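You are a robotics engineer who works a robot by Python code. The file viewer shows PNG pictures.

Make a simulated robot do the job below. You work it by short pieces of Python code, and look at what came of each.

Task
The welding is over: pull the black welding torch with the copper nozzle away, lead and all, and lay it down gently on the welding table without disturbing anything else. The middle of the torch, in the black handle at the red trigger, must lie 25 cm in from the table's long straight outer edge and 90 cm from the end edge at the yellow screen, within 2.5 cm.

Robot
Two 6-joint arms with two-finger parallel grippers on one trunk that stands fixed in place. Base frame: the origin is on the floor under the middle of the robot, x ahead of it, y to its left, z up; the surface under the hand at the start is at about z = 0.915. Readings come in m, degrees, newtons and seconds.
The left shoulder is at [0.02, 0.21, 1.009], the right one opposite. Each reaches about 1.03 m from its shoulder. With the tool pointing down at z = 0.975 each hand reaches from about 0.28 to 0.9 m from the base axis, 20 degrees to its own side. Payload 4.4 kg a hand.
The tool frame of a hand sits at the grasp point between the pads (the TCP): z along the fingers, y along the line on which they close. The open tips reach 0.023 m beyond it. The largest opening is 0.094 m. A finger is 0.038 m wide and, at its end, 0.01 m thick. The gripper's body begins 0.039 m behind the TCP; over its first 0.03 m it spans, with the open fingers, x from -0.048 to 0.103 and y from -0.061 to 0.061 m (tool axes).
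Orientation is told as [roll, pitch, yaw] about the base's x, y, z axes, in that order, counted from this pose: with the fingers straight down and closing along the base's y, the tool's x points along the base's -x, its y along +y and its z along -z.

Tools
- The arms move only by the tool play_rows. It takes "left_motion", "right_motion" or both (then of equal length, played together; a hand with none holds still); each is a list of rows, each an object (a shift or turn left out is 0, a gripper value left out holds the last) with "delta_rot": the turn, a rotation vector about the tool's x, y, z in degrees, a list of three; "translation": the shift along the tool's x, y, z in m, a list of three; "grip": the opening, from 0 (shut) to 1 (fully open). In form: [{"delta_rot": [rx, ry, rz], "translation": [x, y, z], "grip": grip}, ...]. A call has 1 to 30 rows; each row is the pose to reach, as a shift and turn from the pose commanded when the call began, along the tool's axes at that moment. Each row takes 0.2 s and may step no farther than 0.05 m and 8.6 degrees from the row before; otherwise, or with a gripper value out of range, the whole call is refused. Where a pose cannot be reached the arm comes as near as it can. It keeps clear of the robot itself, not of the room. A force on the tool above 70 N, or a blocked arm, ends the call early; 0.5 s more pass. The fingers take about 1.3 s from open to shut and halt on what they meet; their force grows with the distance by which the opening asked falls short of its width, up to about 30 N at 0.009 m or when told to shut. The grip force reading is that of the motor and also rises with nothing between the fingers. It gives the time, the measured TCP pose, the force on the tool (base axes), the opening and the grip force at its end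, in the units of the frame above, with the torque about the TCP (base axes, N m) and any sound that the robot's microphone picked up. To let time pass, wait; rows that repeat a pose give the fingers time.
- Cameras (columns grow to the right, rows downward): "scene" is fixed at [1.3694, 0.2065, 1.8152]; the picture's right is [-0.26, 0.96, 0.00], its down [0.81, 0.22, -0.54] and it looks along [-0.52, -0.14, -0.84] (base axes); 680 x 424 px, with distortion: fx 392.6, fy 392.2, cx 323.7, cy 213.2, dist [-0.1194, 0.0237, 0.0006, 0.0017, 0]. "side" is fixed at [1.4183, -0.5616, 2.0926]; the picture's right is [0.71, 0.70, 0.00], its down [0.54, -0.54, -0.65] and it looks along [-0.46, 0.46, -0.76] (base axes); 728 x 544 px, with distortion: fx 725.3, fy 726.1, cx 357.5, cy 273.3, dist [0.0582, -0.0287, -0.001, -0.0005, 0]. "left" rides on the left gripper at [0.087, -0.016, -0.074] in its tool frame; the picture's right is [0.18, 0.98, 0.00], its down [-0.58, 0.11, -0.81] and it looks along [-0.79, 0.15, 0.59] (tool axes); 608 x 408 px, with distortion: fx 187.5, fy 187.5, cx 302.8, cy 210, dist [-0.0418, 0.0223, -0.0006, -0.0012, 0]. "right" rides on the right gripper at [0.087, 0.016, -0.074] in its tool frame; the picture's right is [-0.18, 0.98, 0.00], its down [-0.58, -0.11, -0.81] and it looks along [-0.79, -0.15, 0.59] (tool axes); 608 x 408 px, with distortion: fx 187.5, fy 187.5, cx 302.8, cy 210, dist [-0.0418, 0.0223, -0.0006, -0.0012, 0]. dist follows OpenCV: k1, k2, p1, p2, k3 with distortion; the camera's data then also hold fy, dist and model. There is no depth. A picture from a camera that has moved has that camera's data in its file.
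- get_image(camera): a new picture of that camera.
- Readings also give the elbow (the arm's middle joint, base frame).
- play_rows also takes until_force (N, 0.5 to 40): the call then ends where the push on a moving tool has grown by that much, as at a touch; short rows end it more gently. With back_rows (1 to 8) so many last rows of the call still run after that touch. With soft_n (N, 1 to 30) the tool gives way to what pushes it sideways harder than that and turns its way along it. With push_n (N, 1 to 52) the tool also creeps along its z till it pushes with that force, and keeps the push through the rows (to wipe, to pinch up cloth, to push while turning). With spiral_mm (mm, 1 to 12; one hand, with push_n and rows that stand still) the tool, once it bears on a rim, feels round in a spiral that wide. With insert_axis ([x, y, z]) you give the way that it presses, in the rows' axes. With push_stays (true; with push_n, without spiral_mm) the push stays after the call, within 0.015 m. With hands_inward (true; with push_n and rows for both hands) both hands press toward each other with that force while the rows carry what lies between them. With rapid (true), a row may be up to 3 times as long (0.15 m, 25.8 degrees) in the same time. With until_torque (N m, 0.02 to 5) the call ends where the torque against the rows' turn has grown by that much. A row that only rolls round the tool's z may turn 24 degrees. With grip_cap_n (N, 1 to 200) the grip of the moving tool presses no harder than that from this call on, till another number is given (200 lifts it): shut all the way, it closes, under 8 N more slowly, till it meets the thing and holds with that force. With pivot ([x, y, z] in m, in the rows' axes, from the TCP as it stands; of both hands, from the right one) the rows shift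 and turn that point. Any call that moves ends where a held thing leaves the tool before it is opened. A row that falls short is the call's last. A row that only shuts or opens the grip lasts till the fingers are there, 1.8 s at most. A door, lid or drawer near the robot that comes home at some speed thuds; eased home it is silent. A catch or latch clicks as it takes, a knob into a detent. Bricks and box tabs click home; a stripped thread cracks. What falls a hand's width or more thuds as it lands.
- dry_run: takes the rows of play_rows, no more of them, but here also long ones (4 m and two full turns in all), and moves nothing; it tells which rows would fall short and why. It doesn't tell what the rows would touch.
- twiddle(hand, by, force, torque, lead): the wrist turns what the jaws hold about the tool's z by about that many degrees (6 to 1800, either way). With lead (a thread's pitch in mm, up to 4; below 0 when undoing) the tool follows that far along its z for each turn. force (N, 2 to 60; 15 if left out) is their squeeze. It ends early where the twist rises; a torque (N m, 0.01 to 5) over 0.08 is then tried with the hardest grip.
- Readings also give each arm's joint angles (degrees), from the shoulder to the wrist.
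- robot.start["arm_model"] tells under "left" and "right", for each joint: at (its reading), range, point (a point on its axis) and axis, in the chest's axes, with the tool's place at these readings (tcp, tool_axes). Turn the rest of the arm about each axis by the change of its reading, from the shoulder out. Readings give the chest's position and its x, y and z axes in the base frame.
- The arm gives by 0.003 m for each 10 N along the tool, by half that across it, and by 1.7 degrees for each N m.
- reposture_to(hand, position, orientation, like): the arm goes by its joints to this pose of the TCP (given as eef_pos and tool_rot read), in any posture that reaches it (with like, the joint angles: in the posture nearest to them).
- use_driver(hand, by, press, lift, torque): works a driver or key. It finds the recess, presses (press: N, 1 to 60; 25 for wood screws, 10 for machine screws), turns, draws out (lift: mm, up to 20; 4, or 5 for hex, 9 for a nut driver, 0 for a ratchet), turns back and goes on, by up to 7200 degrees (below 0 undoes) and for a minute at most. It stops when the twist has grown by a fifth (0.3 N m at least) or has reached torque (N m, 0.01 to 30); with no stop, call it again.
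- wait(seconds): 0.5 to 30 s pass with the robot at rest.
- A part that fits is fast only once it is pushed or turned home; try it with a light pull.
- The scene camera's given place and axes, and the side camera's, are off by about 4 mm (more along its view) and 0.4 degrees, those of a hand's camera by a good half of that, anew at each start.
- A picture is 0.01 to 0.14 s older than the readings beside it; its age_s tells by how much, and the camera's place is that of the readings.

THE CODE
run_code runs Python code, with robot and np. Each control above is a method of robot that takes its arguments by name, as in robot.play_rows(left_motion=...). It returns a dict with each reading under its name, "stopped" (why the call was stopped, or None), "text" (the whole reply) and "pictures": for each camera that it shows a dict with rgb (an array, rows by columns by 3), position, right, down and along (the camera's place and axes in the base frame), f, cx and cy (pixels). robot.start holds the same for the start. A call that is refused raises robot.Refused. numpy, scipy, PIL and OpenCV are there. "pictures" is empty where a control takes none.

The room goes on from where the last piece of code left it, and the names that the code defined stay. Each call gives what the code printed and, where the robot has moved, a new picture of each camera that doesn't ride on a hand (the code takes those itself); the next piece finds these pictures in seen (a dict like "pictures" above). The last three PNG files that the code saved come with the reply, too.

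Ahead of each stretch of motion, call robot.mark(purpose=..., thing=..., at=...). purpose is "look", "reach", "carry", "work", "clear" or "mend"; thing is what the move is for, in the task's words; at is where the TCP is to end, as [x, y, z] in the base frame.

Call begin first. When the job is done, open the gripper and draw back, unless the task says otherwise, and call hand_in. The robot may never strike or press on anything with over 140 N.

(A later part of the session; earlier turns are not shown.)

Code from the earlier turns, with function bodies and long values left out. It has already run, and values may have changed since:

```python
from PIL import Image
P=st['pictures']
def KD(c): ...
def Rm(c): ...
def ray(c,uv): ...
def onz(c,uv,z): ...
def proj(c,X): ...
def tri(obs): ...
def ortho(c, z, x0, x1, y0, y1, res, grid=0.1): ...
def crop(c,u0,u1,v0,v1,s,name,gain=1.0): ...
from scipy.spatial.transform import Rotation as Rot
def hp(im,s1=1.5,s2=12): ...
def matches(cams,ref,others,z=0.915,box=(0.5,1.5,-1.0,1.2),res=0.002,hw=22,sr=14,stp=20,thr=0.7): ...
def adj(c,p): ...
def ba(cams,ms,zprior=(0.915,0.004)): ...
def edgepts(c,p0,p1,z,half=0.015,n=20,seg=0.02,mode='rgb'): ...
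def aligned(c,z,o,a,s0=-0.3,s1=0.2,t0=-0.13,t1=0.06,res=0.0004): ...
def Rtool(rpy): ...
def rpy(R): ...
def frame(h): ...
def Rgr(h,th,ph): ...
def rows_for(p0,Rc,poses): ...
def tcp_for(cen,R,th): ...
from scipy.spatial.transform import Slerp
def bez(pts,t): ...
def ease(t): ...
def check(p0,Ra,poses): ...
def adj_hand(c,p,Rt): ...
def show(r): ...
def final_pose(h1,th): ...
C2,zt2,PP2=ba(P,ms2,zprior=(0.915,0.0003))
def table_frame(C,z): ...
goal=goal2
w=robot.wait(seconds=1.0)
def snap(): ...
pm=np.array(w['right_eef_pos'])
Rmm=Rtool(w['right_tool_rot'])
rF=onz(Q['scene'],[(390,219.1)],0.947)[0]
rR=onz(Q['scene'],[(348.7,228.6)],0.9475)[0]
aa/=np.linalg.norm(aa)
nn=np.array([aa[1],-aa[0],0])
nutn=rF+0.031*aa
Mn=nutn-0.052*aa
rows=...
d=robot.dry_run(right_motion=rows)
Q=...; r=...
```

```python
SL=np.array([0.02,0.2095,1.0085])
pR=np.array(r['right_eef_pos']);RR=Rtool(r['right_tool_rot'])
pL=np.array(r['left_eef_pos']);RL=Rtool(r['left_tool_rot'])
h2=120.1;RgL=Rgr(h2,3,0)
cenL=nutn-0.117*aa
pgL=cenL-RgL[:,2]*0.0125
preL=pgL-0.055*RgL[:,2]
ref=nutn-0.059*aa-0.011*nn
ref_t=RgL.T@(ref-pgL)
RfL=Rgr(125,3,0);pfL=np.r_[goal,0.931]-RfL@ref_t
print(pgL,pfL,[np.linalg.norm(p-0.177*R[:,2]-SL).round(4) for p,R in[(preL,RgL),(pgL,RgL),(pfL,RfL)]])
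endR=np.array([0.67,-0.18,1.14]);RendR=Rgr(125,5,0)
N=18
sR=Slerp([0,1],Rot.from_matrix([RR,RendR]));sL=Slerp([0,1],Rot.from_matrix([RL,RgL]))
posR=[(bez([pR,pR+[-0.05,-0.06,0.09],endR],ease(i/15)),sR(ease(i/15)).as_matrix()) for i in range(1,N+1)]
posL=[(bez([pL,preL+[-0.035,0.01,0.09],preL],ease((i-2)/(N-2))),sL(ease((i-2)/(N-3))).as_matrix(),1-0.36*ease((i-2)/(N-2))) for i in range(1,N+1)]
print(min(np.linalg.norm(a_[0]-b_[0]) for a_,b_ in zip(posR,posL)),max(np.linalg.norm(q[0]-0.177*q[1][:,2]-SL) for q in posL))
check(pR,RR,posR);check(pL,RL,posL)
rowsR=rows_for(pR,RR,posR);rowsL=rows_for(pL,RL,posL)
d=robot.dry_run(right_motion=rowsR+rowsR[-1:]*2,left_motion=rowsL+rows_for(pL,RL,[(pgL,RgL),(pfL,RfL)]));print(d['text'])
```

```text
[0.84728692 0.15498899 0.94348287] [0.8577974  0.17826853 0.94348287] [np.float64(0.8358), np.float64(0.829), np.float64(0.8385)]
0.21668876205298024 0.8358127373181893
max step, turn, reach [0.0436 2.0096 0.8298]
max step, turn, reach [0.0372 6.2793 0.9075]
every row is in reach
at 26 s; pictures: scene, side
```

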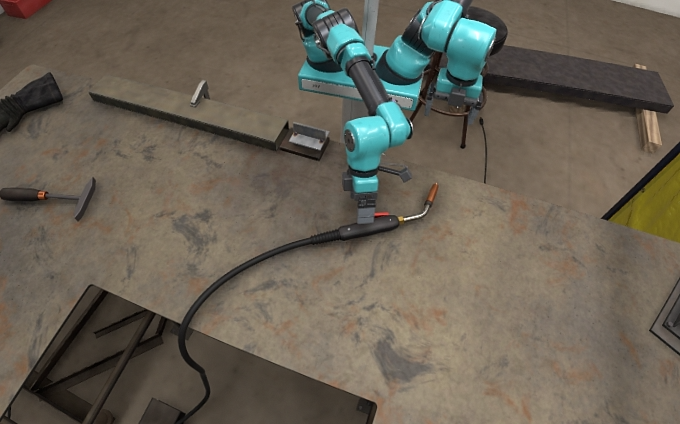

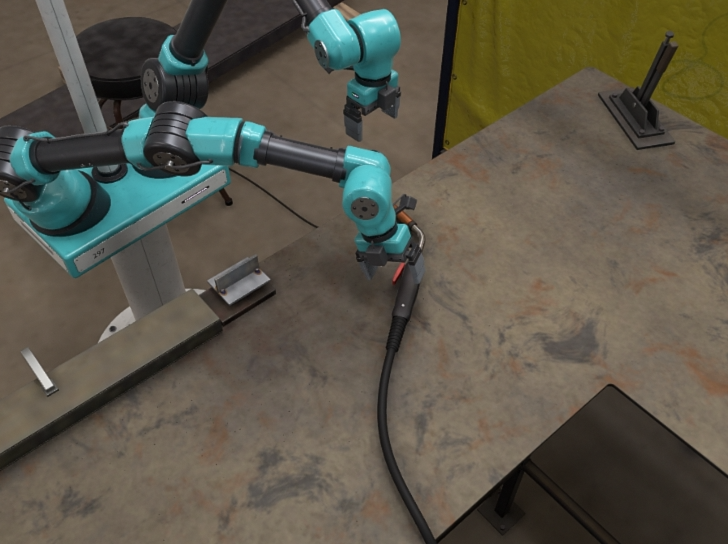

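```python
robot.mark(purpose='mend',thing='black welding torch',at=[float(v) for v in pgL])
r=robot.play_rows(right_motion=rowsR,left_motion=rowsL);print(r['text'])
Q=snap();HL=robot.get_image(camera='left')['pictures']['left']
pm=np.array(r['left_eef_pos']);Rmm=Rtool(r['left_tool_rot']);print(pm-preL)
print('rivR pred',proj(HL,rR),'tips',proj(HL,[pm+Rmm@np.array([0.019,s*r['left_finger_gap']/2,0.023]) for s in(-1,1)]))
crop(HL,150,450,0,260,4,'h1.png',1.4)
crop(Q['scene'],290,460,170,260,7,'c1.png',1.4)
```

```text
time: 29.5
left_eef_pos: [0.8447, 0.1533, 0.9966]
left_tool_rot: [2.9, 0.0, -60.1]
left_contact_force: [-0.3, -0.8, 0.6]
left_torque: [-0.02, -0.01, -0.02]
left_finger_gap: 0.0611
left_grasp_force: 0.1
left_joint angles: [-12.5, 66.7, 0.0, 35.5, -21.9, 80.7, -43.9]
left_elbow: [0.4558, 0.1695, 1.1804]
right_eef_pos: [0.6688, -0.1809, 1.1395]
right_tool_rot: [5.2, 0.3, -55.2]
right_contact_force: [-0.1, 0.6, 1.1]
right_torque: [-0.01, 0.03, 0.03]
right_finger_gap: 0.0942
right_grasp_force: 0.1
right_joint angles: [-17.0, 31.7, 0.0, 82.7, -18.8, 67.8, 79.0]
right_elbow: [0.2894, -0.2594, 1.3871]
left joints allow a turn about the tool's z of: [120.0, -210.0]
right joints allow a turn about the tool's z of: [90.0, -250.0]
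chest position: [0.0, -0.0001, 1.0085]
chest axes: [[1.0, 0.0, 0.0], [0.0, 1.0, 0.0], [0.0, 0.0, 1.0]]
[-9.66059989e-05 -2.45402641e-04 -1.80749360e-03]
rivR pred [[299.28668761 174.53934592]] tips [[259.10502708 142.88701272]
 [355.0082446  158.10075603]]
at 30 s; pictures: scene, side, h1.png, c1.png
```

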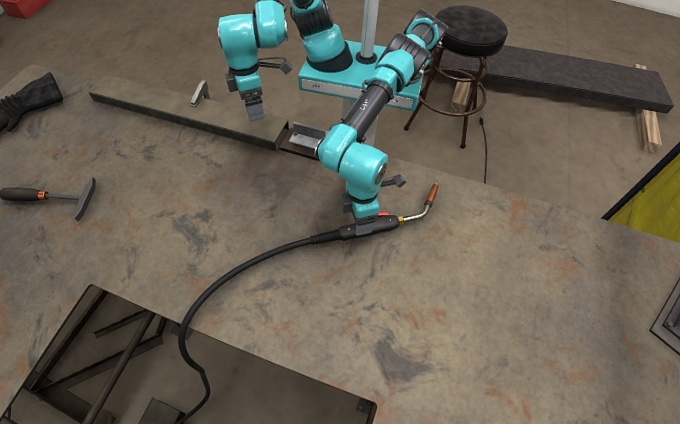

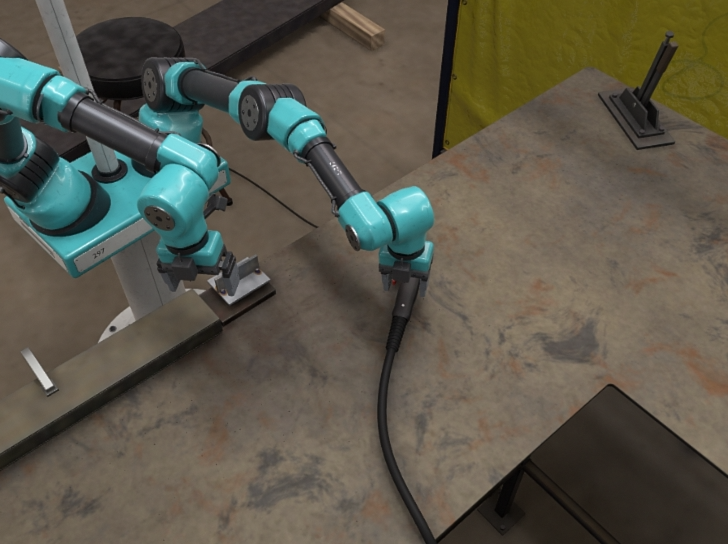

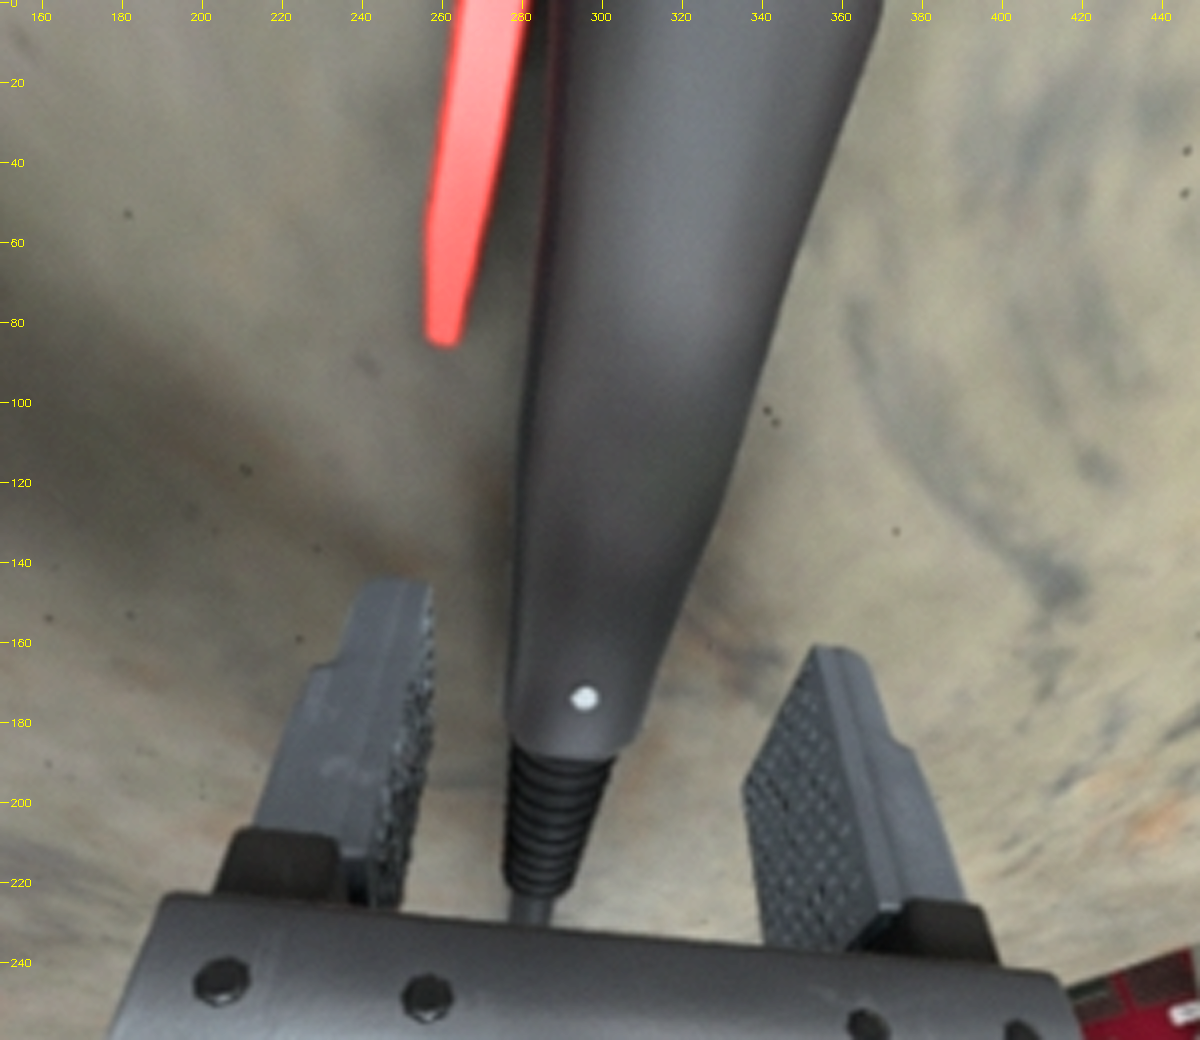

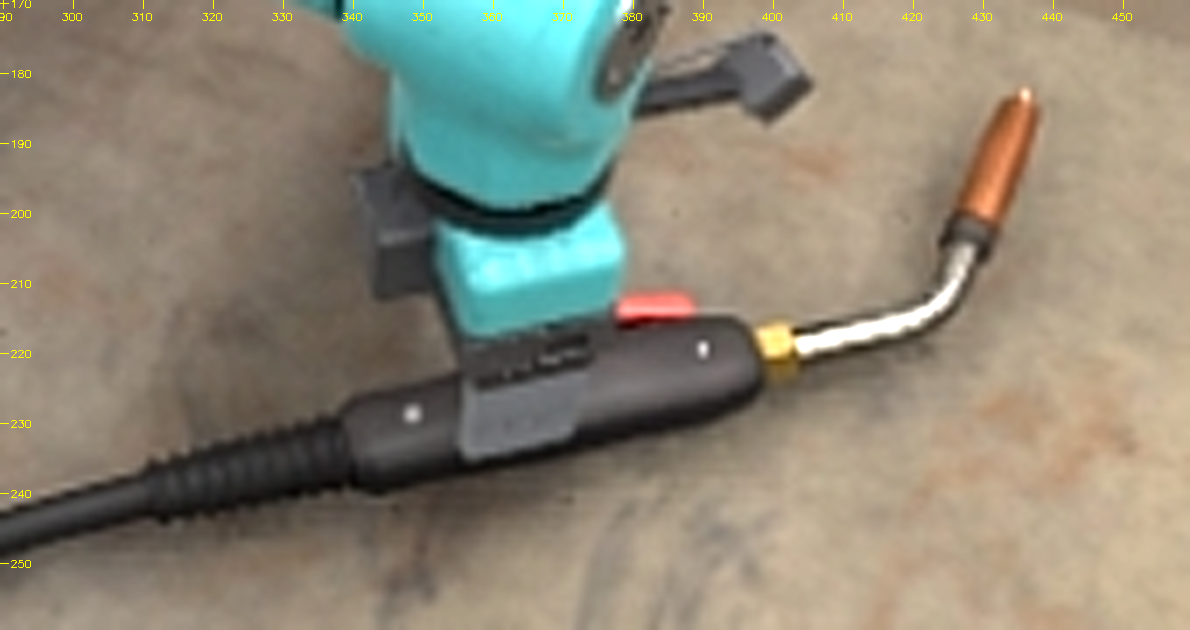

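```python
def showL(r): print('\n'.join(l for l in r['text'].split('\n') if not l.startswith(('right','chest'))),'\nstopped:',r['stopped'])
N=7
rows=[{'translation':[0,-0.0017*ease(i/4),0.053*ease(i/N)],'grip':0.64-0.12*ease(i/N)} for i in range(1,N+1)]
rows+=[{'translation':[0,-0.0017,0.053],'grip':0.0}]
r=robot.play_rows(left_motion=rows);showL(r)
Q=snap();HL2=robot.get_image(camera='left')['pictures']['left']
crop(HL2,150,450,0,260,4,'h1.png',1.4)
crop(Q['scene'],290,460,170,260,7,'c1.png',1.4)
```

```text
time: 31.7
left_eef_pos: [0.8458, 0.1547, 0.9427]
left_tool_rot: [3.0, 0.0, -60.1]
left_contact_force: [0.0, 0.0, 0.4]
left_torque: [-0.02, -0.04, 0.02]
left_finger_gap: 0.0405
left_grasp_force: 29.9
left_joint angles: [-11.2, 67.8, 0.0, 41.0, -22.5, 74.1, -42.6]
left_elbow: [0.4607, 0.1748, 1.1722]
left joints allow a turn about the tool's z of: [130.0, -210.0] 
stopped: None
at 32 s; pictures: scene, side, h1.png, c1.png
```

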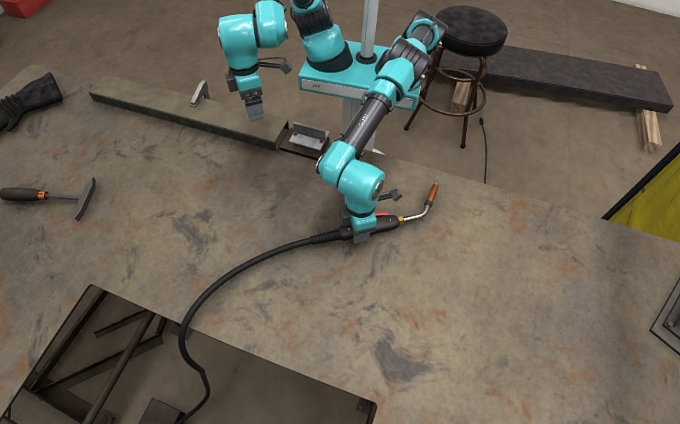

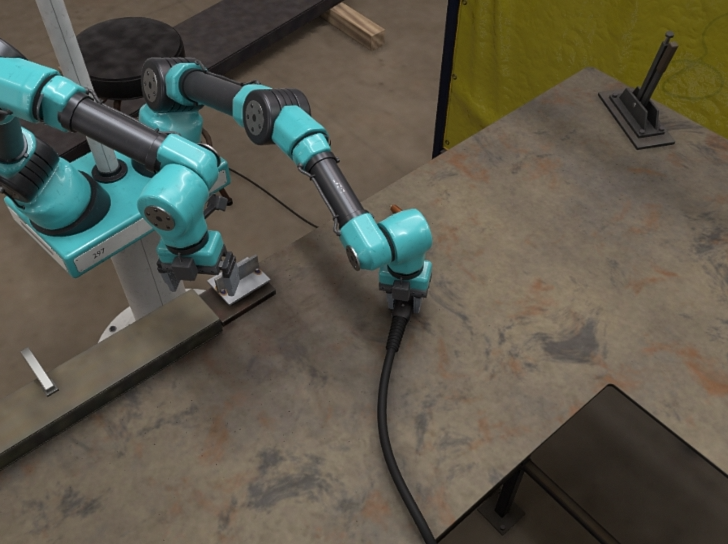

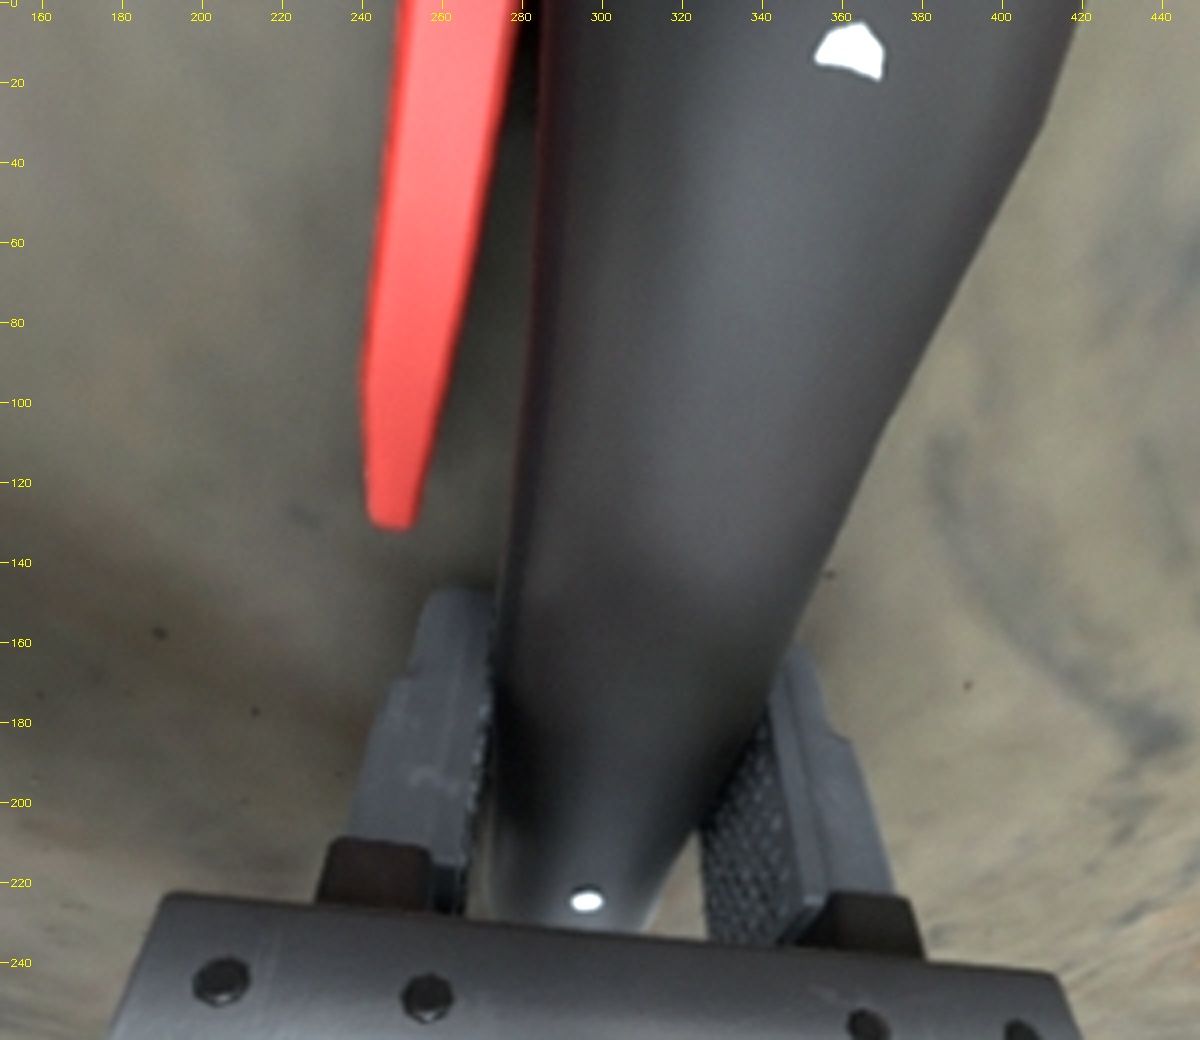

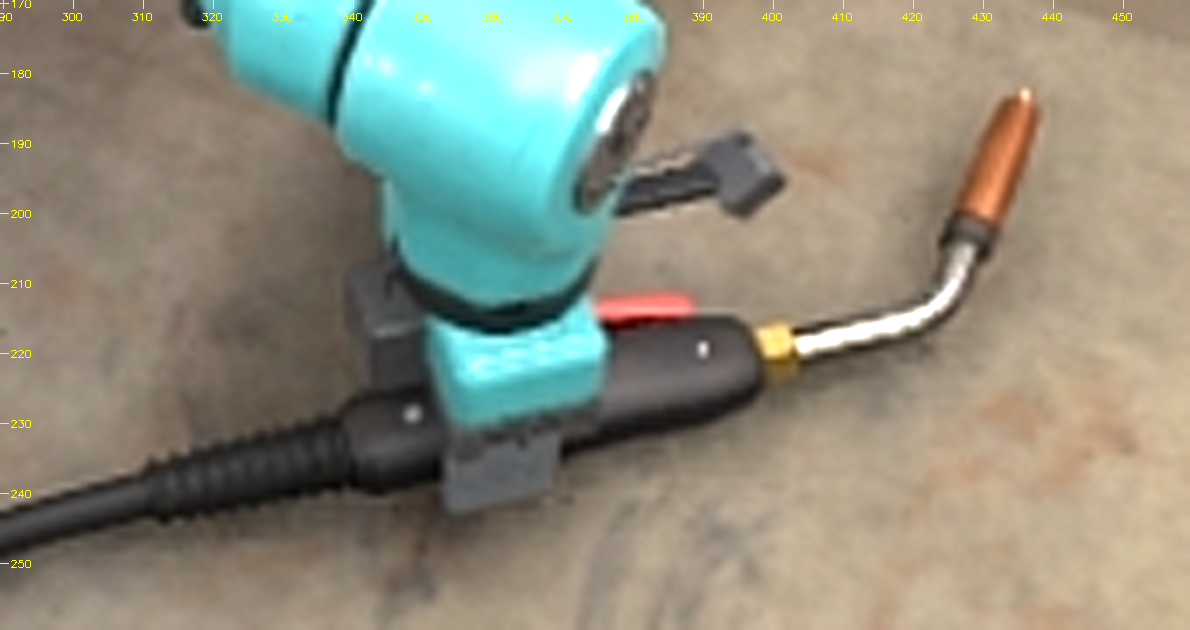

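```python
pc=np.array(r['left_eef_pos']);Rc=Rtool(r['left_tool_rot'])
ref_t=Rc.T@(ref-pc)
RfL=Rot.from_euler('z',6.5,degrees=True).as_matrix()@Rc;pfL=np.r_[goal,0.931]-RfL@ref_t;pfL[2]=pc[2]-0.0003
ov=pfL+0.015*np.array([-0.68,0.73,0])
sl_=Slerp([0,1],Rot.from_matrix([Rc,RfL]))
N1,N2=8,4
xy=[pc+(ov-pc)*ease((i-1)/(N1-1)) for i in range(1,N1+1)]+[ov+(pfL-ov)*ease(i/N2) for i in range(1,N2+1)]+[pfL]*3
dz=[0.003,0.007,0.009,0.010,0.010,0.010,0.010,0.010,0.009,0.0075,0.006,0.004,0.002,0.0006,-0.0003]
poses=[(np.r_[p[:2],pc[2]+z],sl_(ease(i/10)).as_matrix()) for i,(p,z) in enumerate(zip(xy,dz))]
print(pfL,max(np.linalg.norm(q[0]-0.177*q[1][:,2]-SL) for q in poses))
rows=rows_for(pc,Rc,poses);d=robot.dry_run(left_motion=rows);print(d['text'])
if 'every row is in reach' in d['text']:
    robot.mark(purpose='mend',thing='black welding torch with its lead',at=[float(v) for v in pfL])
    r=robot.play_rows(left_motion=rows);showL(r)
    pm=np.array(r['left_eef_pos']);Rmm=Rtool(r['left_tool_rot']);print('ref',pm+Rmm@ref_t,goal)
    Q=snap();HL3=robot.get_image(camera='left')['pictures']['left']
    crop(HL3,150,450,0,260,4,'h1.png',1.4)
    crop(Q['scene'],290,460,170,260,7,'c1.png',1.4)
```

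```text
[0.8574976  0.17899456 0.9424    ] 0.838737315981512
every row is in reach
time: 34.9
left_eef_pos: [0.8573, 0.1792, 0.9446]
left_tool_rot: [3.1, 0.2, -53.5]
left_contact_force: [1.1, -2.5, -1.3]
left_torque: [0.07, 0.1, 0.14]
left_finger_gap: 0.0397
left_grasp_force: 30.0
left_joint angles: [-9.6, 70.8, 0.0, 32.8, -22.5, 78.7, -39.4]
left_elbow: [0.4697, 0.1754, 1.1408]
left joints allow a turn about the tool's z of: [130.0, -210.0] 
stopped: None
ref [0.81578692 0.22003154 0.93308483] [0.81606346 0.21985373]
at 35 s; pictures: scene, side, h1.png, c1.png
```

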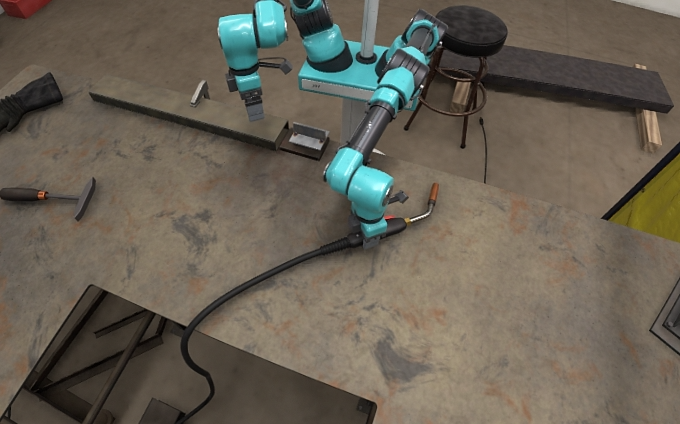

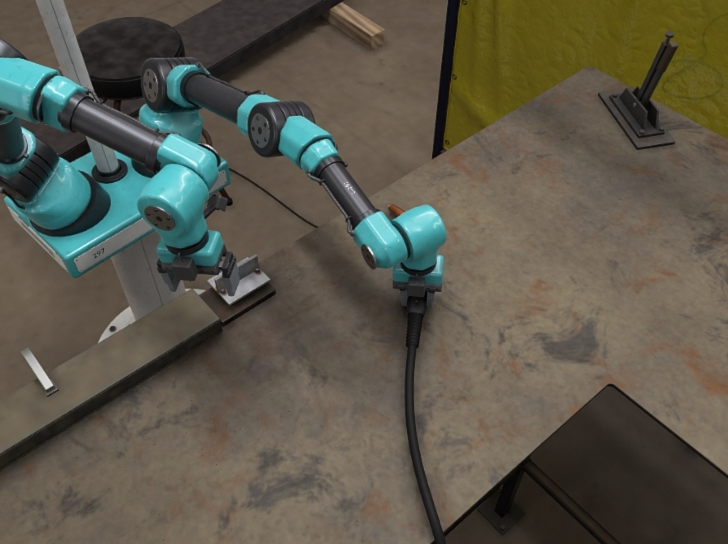

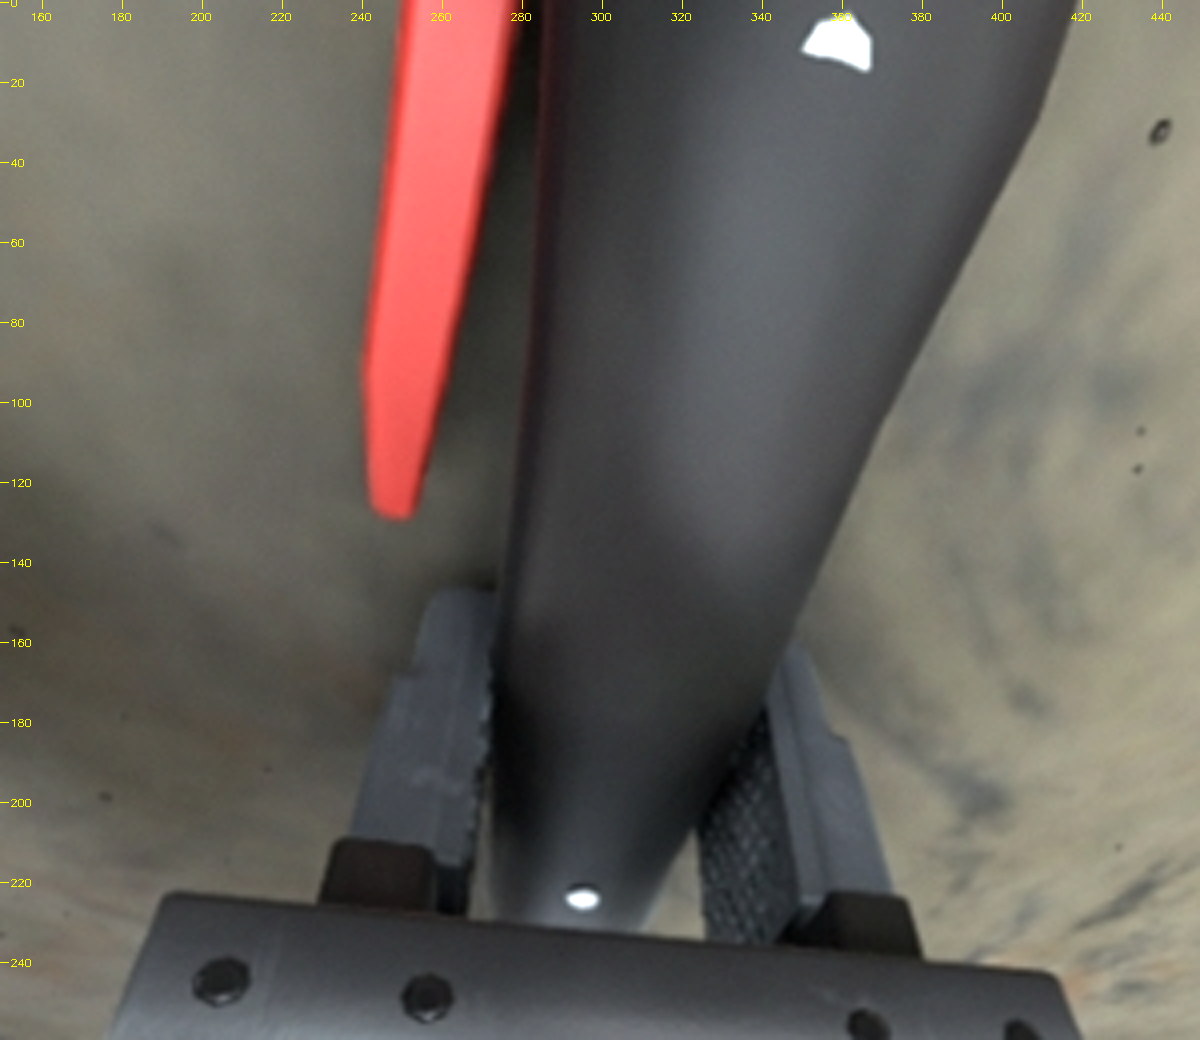

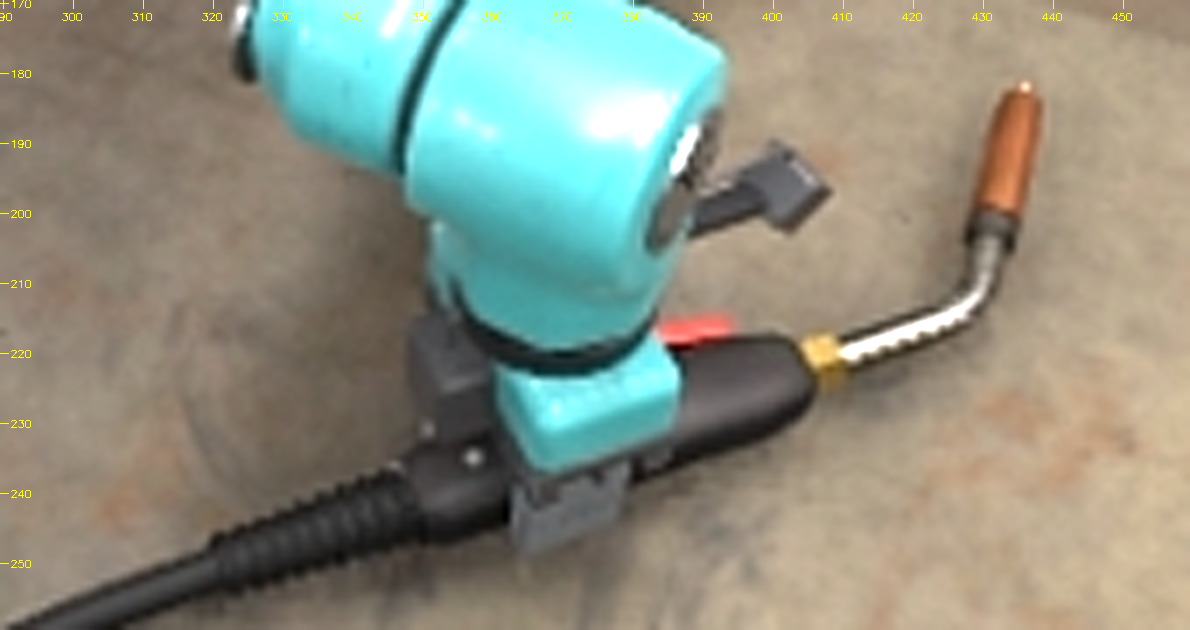

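```python
w=robot.wait(seconds=1.0);showL(w)
```

```text
time: 36.2
left_eef_pos: [0.8574, 0.1793, 0.9445]
left_tool_rot: [3.0, 0.3, -53.3]
left_contact_force: [1.0, -2.0, -2.9]
left_mean force: [1.47, -2.22, -3.13]
left_torque: [0.05, 0.05, 0.13]
left_finger_gap: 0.0397
left_grasp_force: 30.0
left_joint angles: [-9.6, 70.9, 0.0, 32.7, -22.6, 78.8, -39.3]
left_elbow: [0.469, 0.18, 1.1418] 
stopped: None
at 36 s; pictures: scene, side
```

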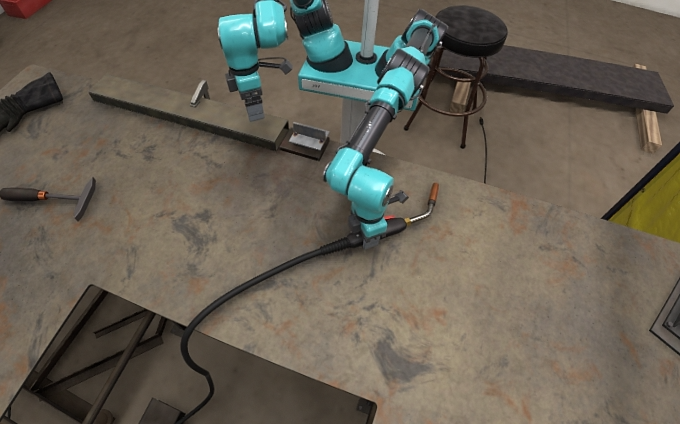

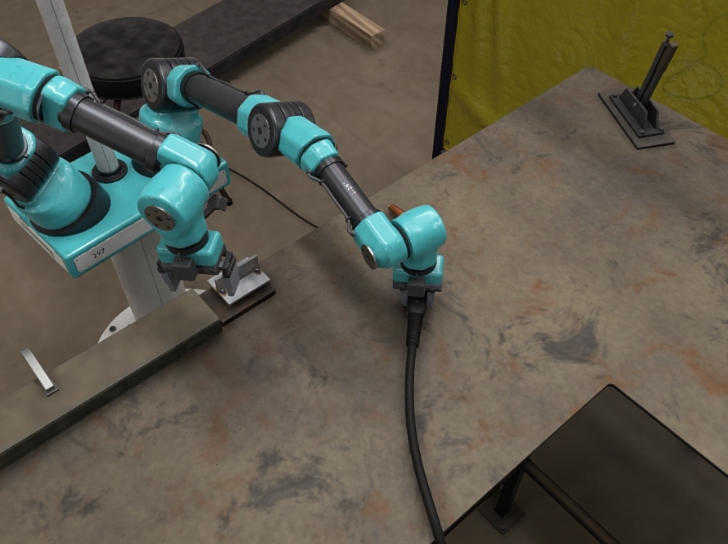

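```python
pc0=pc.copy()
pc=pfL.copy();Rc=RfL.copy()
RfL=Rot.from_euler('z',3.5,degrees=True).as_matrix()@Rc;pfL=np.r_[goal,0.931]-RfL@ref_t;pfL[2]=pc[2]-0.001
ov=pfL+0.055*np.array([-0.66,0.75,0])
sl_=Slerp([0,1],Rot.from_matrix([Rc,RfL]))
N1,N2=8,7
xy=[pc+(ov-pc)*ease((i-1)/(N1-1)) for i in range(1,N1+1)]+[ov+(pfL-ov)*ease(i/N2) for i in range(1,N2+1)]+[pfL]*3
dz=[0.004,0.008,0.010]+[0.011]*8+[0.0105,0.0095,0.008,0.006,0.003,0.0005,-0.001]
poses=[(np.r_[p[:2],pc[2]+z],sl_(ease(i/8)).as_matrix()) for i,(p,z) in enumerate(zip(xy,dz))]
print(len(xy),len(dz),pfL,max(np.linalg.norm(q[0]-0.177*q[1][:,2]-SL) for q in poses))
rows=rows_for(pc,Rc,poses);d=robot.dry_run(left_motion=rows);print(d['text'])
if 'every row is in reach' in d['text']:
    robot.mark(purpose='mend',thing='black welding torch with its lead',at=[float(v) for v in pfL])
    r=robot.play_rows(left_motion=rows);showL(r)
    pm=np.array(r['left_eef_pos']);Rmm=Rtool(r['left_tool_rot']);print('ref',pm+Rmm@ref_t,goal)
    w=robot.wait(seconds=0.8);showL(w)
    Q=snap();HL3=robot.get_image(camera='left')['pictures']['left']
    crop(HL3,150,450,0,260,4,'h1.png',1.4)
```

```text
18 18 [0.85991471 0.18160027 0.9414    ] 0.8416196080373288
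every row is in reach
time: 40.3
left_eef_pos: [0.8597, 0.1818, 0.9449]
left_tool_rot: [3.0, 0.3, -50.2]
left_contact_force: [3.2, -0.6, -2.9]
left_torque: [0.11, 0.12, 0.06]
left_finger_gap: 0.0397
left_grasp_force: 29.9
left_joint angles: [-9.4, 71.9, 0.0, 30.2, -22.6, 80.0, -36.7]
left_elbow: [0.4682, 0.1771, 1.1349]
left joints allow a turn about the tool's z of: [130.0, -200.0] 
stopped: None
ref [0.81587687 0.2201764  0.9335011 ] [0.81606346 0.21985373]
time: 41.1
left_eef_pos: [0.8596, 0.1817, 0.9445]
left_tool_rot: [3.1, 0.4, -50.0]
left_contact_force: [2.0, -1.2, -1.5]
left_mean force: [2.66, -1.11, -1.88]
left_torque: [0.16, 0.14, 0.1]
left_finger_gap: 0.0397
left_grasp_force: 29.4
left_joint angles: [-9.4, 72.1, 0.0, 30.0, -22.7, 80.3, -36.7]
left_elbow: [0.4726, 0.1746, 1.1333] 
stopped: None
at 41 s; pictures: scene, side, h1.png
```

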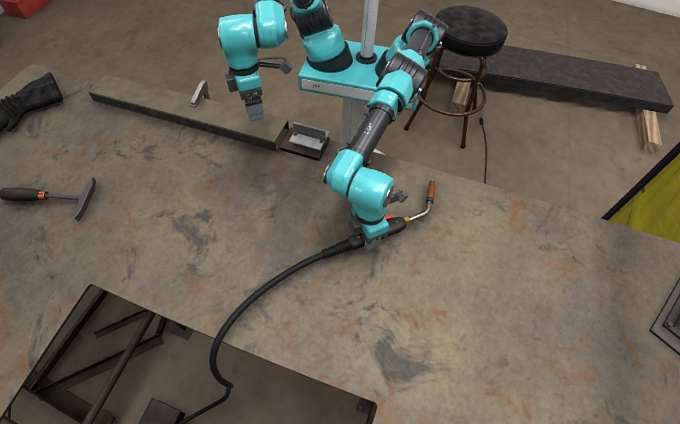

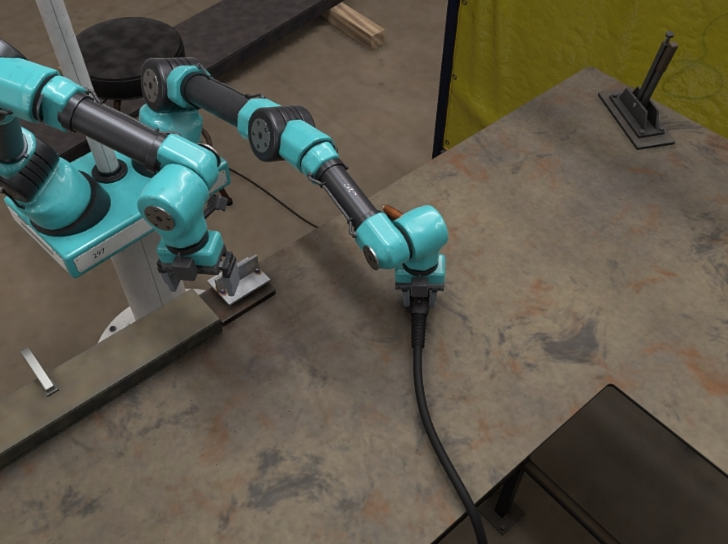

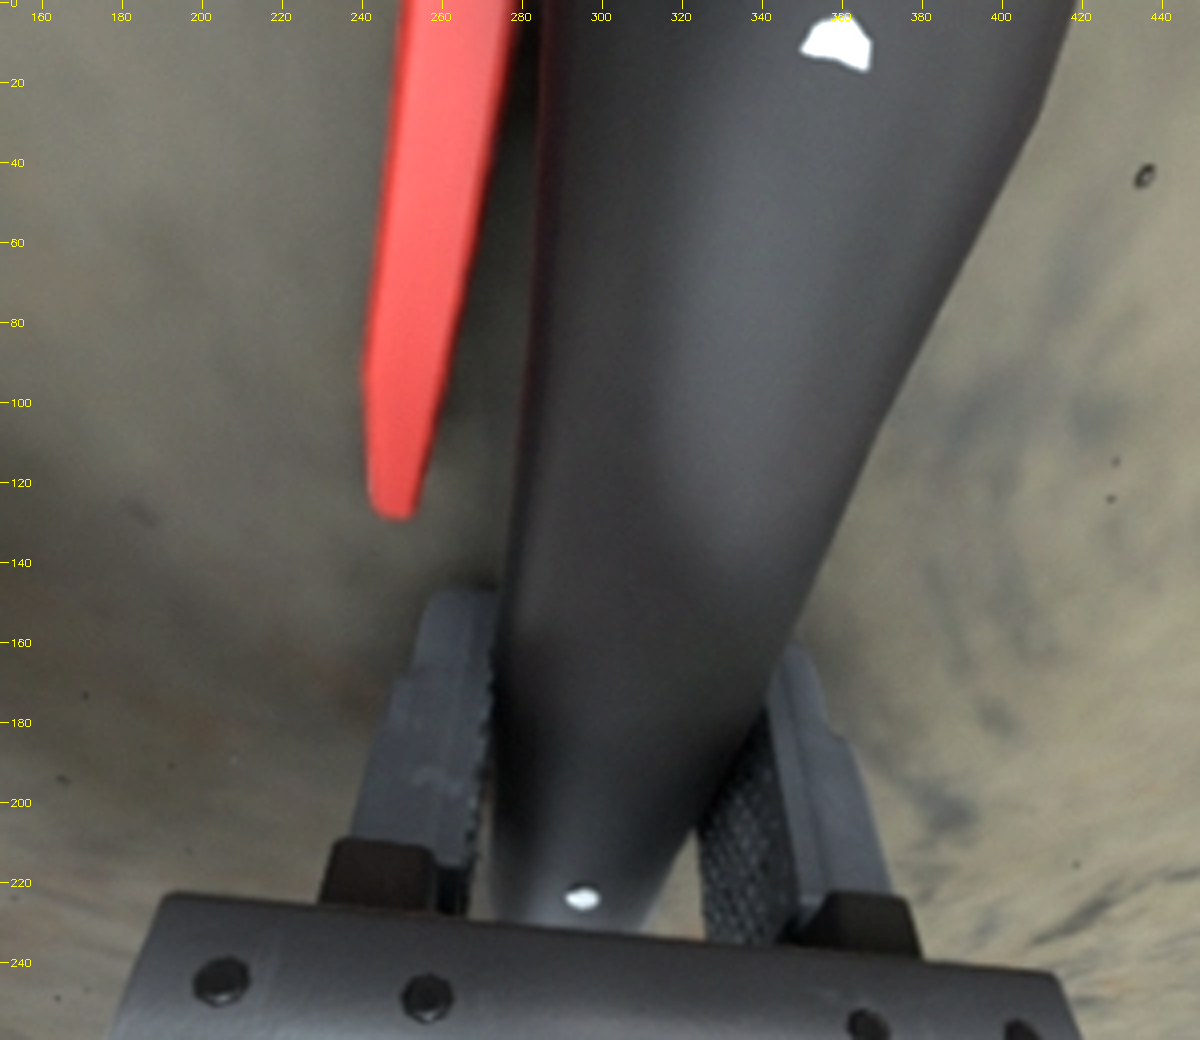

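```python
endL=np.array([0.74,0.24,1.10])
robot.mark(purpose='clear',thing='black welding torch',at=[float(v) for v in endL])
r=robot.play_rows(left_motion=[{'translation':[0,0,0.001],'grip':0.36},{'translation':[0,0,0.001],'grip':0.40},{'translation':[0,0,0.001],'grip':0.44},{'translation':[0,0,0.0],'grip':0.50}]);showL(r)
Q=snap();HL4=robot.get_image(camera='left')['pictures']['left']
crop(HL4,150,450,0,260,4,'h1.png',1.4)
crop(Q['scene'],290,460,170,260,7,'c1.png',1.4)
```

```text
time: 42.2
left_eef_pos: [0.8586, 0.1818, 0.9437]
left_tool_rot: [2.9, 0.0, -49.9]
left_contact_force: [-0.4, 0.0, -0.1]
left_torque: [-0.02, -0.03, 0.02]
left_finger_gap: 0.047
left_grasp_force: 0.1
left_joint angles: [-9.3, 72.0, 0.0, 30.2, -22.3, 80.0, -36.7]
left_elbow: [0.4725, 0.1782, 1.1312]
left joints allow a turn about the tool's z of: [130.0, -200.0] 
stopped: None
at 42 s; pictures: scene, side, h1.png, c1.png
```

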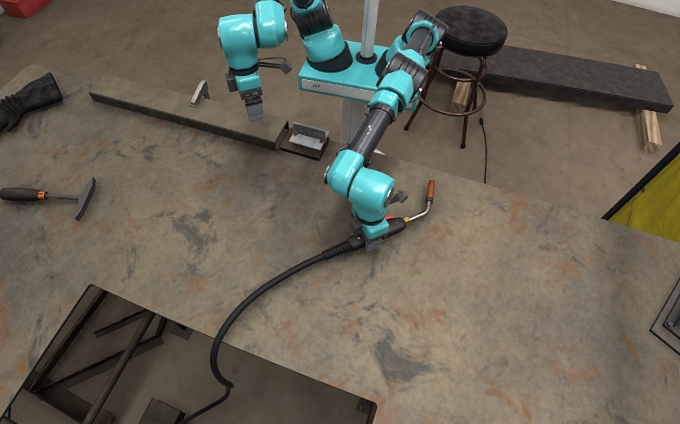

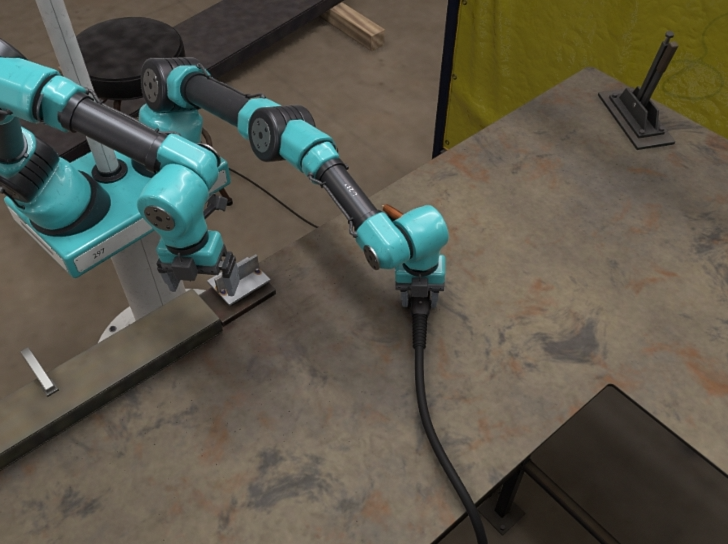

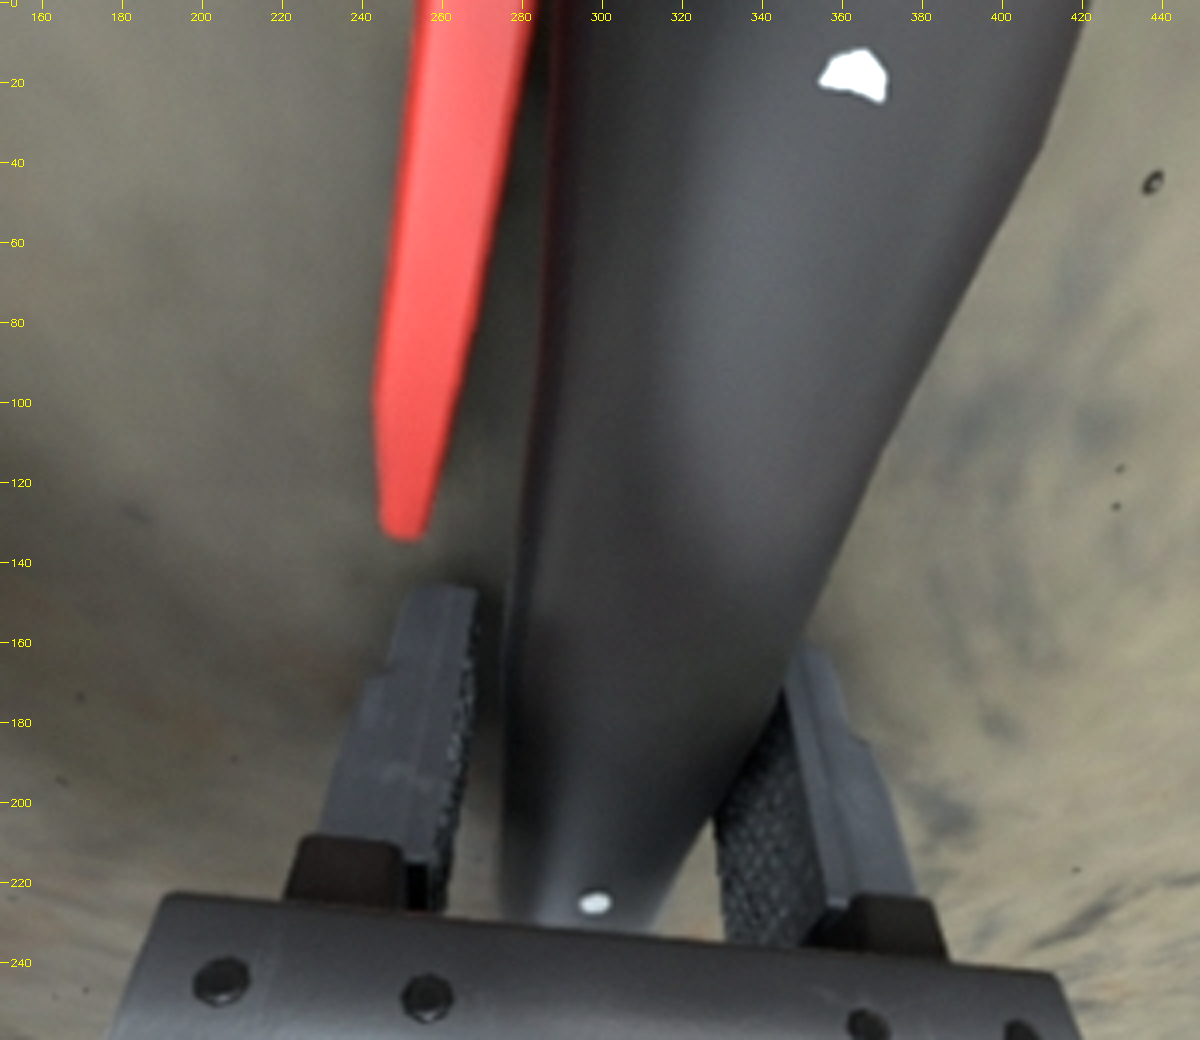

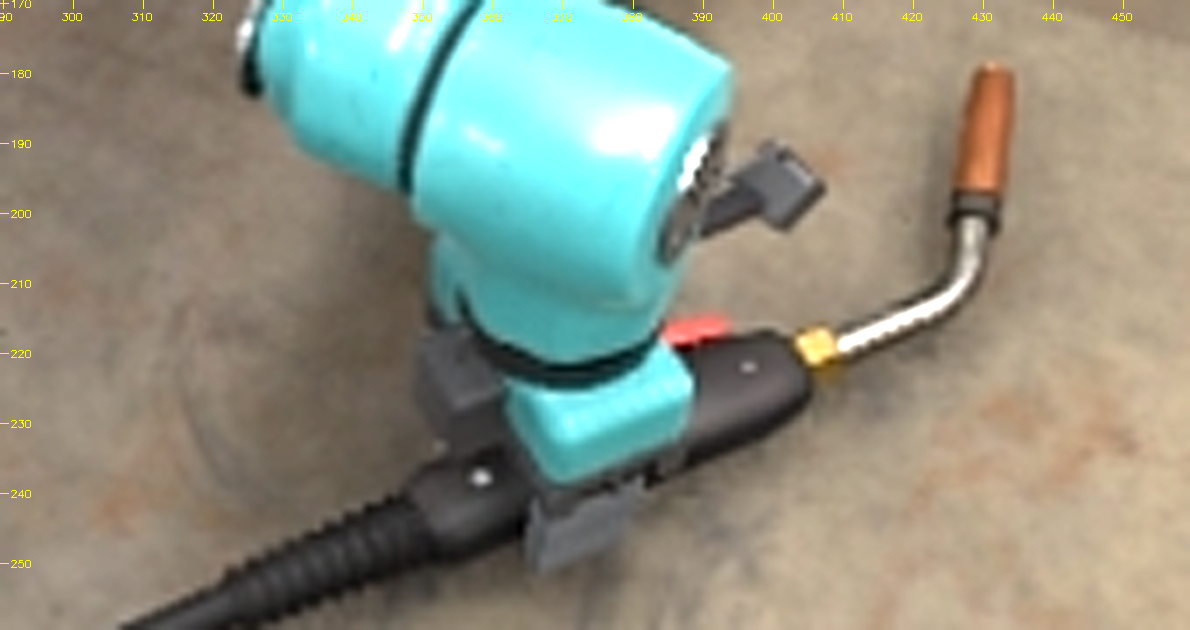

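```python
pc=np.array(r['left_eef_pos']);Rc=Rtool(r['left_tool_rot'])
N=12
poses=[(bez([pc,pc-0.12*Rc[:,2],endL],ease(i/N)),Rc,min(1.0,0.5+0.1*i)) for i in range(1,N+1)]
rows=rows_for(pc,Rc,poses);d=robot.dry_run(left_motion=rows);print(d['text'])
if 'every row is in reach' in d['text']:
    r=robot.play_rows(left_motion=rows);showL(r)
    Qa=snap();w=robot.wait(seconds=3);Q=snap()
    crop(Q['scene'],290,460,170,260,7,'c1.png',1.4)
    crop(Q['side'],360,480,190,370,6,'c2.png',1.4)
    df=np.vstack([np.abs(Q['scene']['rgb'].astype(int)-P['scene']['rgb']),np.abs(Q['scene']['rgb'].astype(int)-Qa['scene']['rgb'])])
    Image.fromarray(np.clip(df*3,0,255).astype(np.uint8)).save('c3.png')
```

```text
every row is in reach
time: 44.9
left_eef_pos: [0.7402, 0.2415, 1.1007]
left_tool_rot: [3.0, -0.1, -50.0]
left_contact_force: [-0.6, 0.7, -0.5]
left_torque: [0.03, -0.01, 0.01]
left_finger_gap: 0.0941
left_grasp_force: 0.0
left_joint angles: [-10.7, 41.8, 0.0, 68.0, -23.0, 73.4, -32.4]
left_elbow: [0.356, 0.2597, 1.3328]
left joints allow a turn about the tool's z of: [140.0, -200.0] 
stopped: None
at 48 s; pictures: scene, side, c1.png, c2.png, c3.png
```

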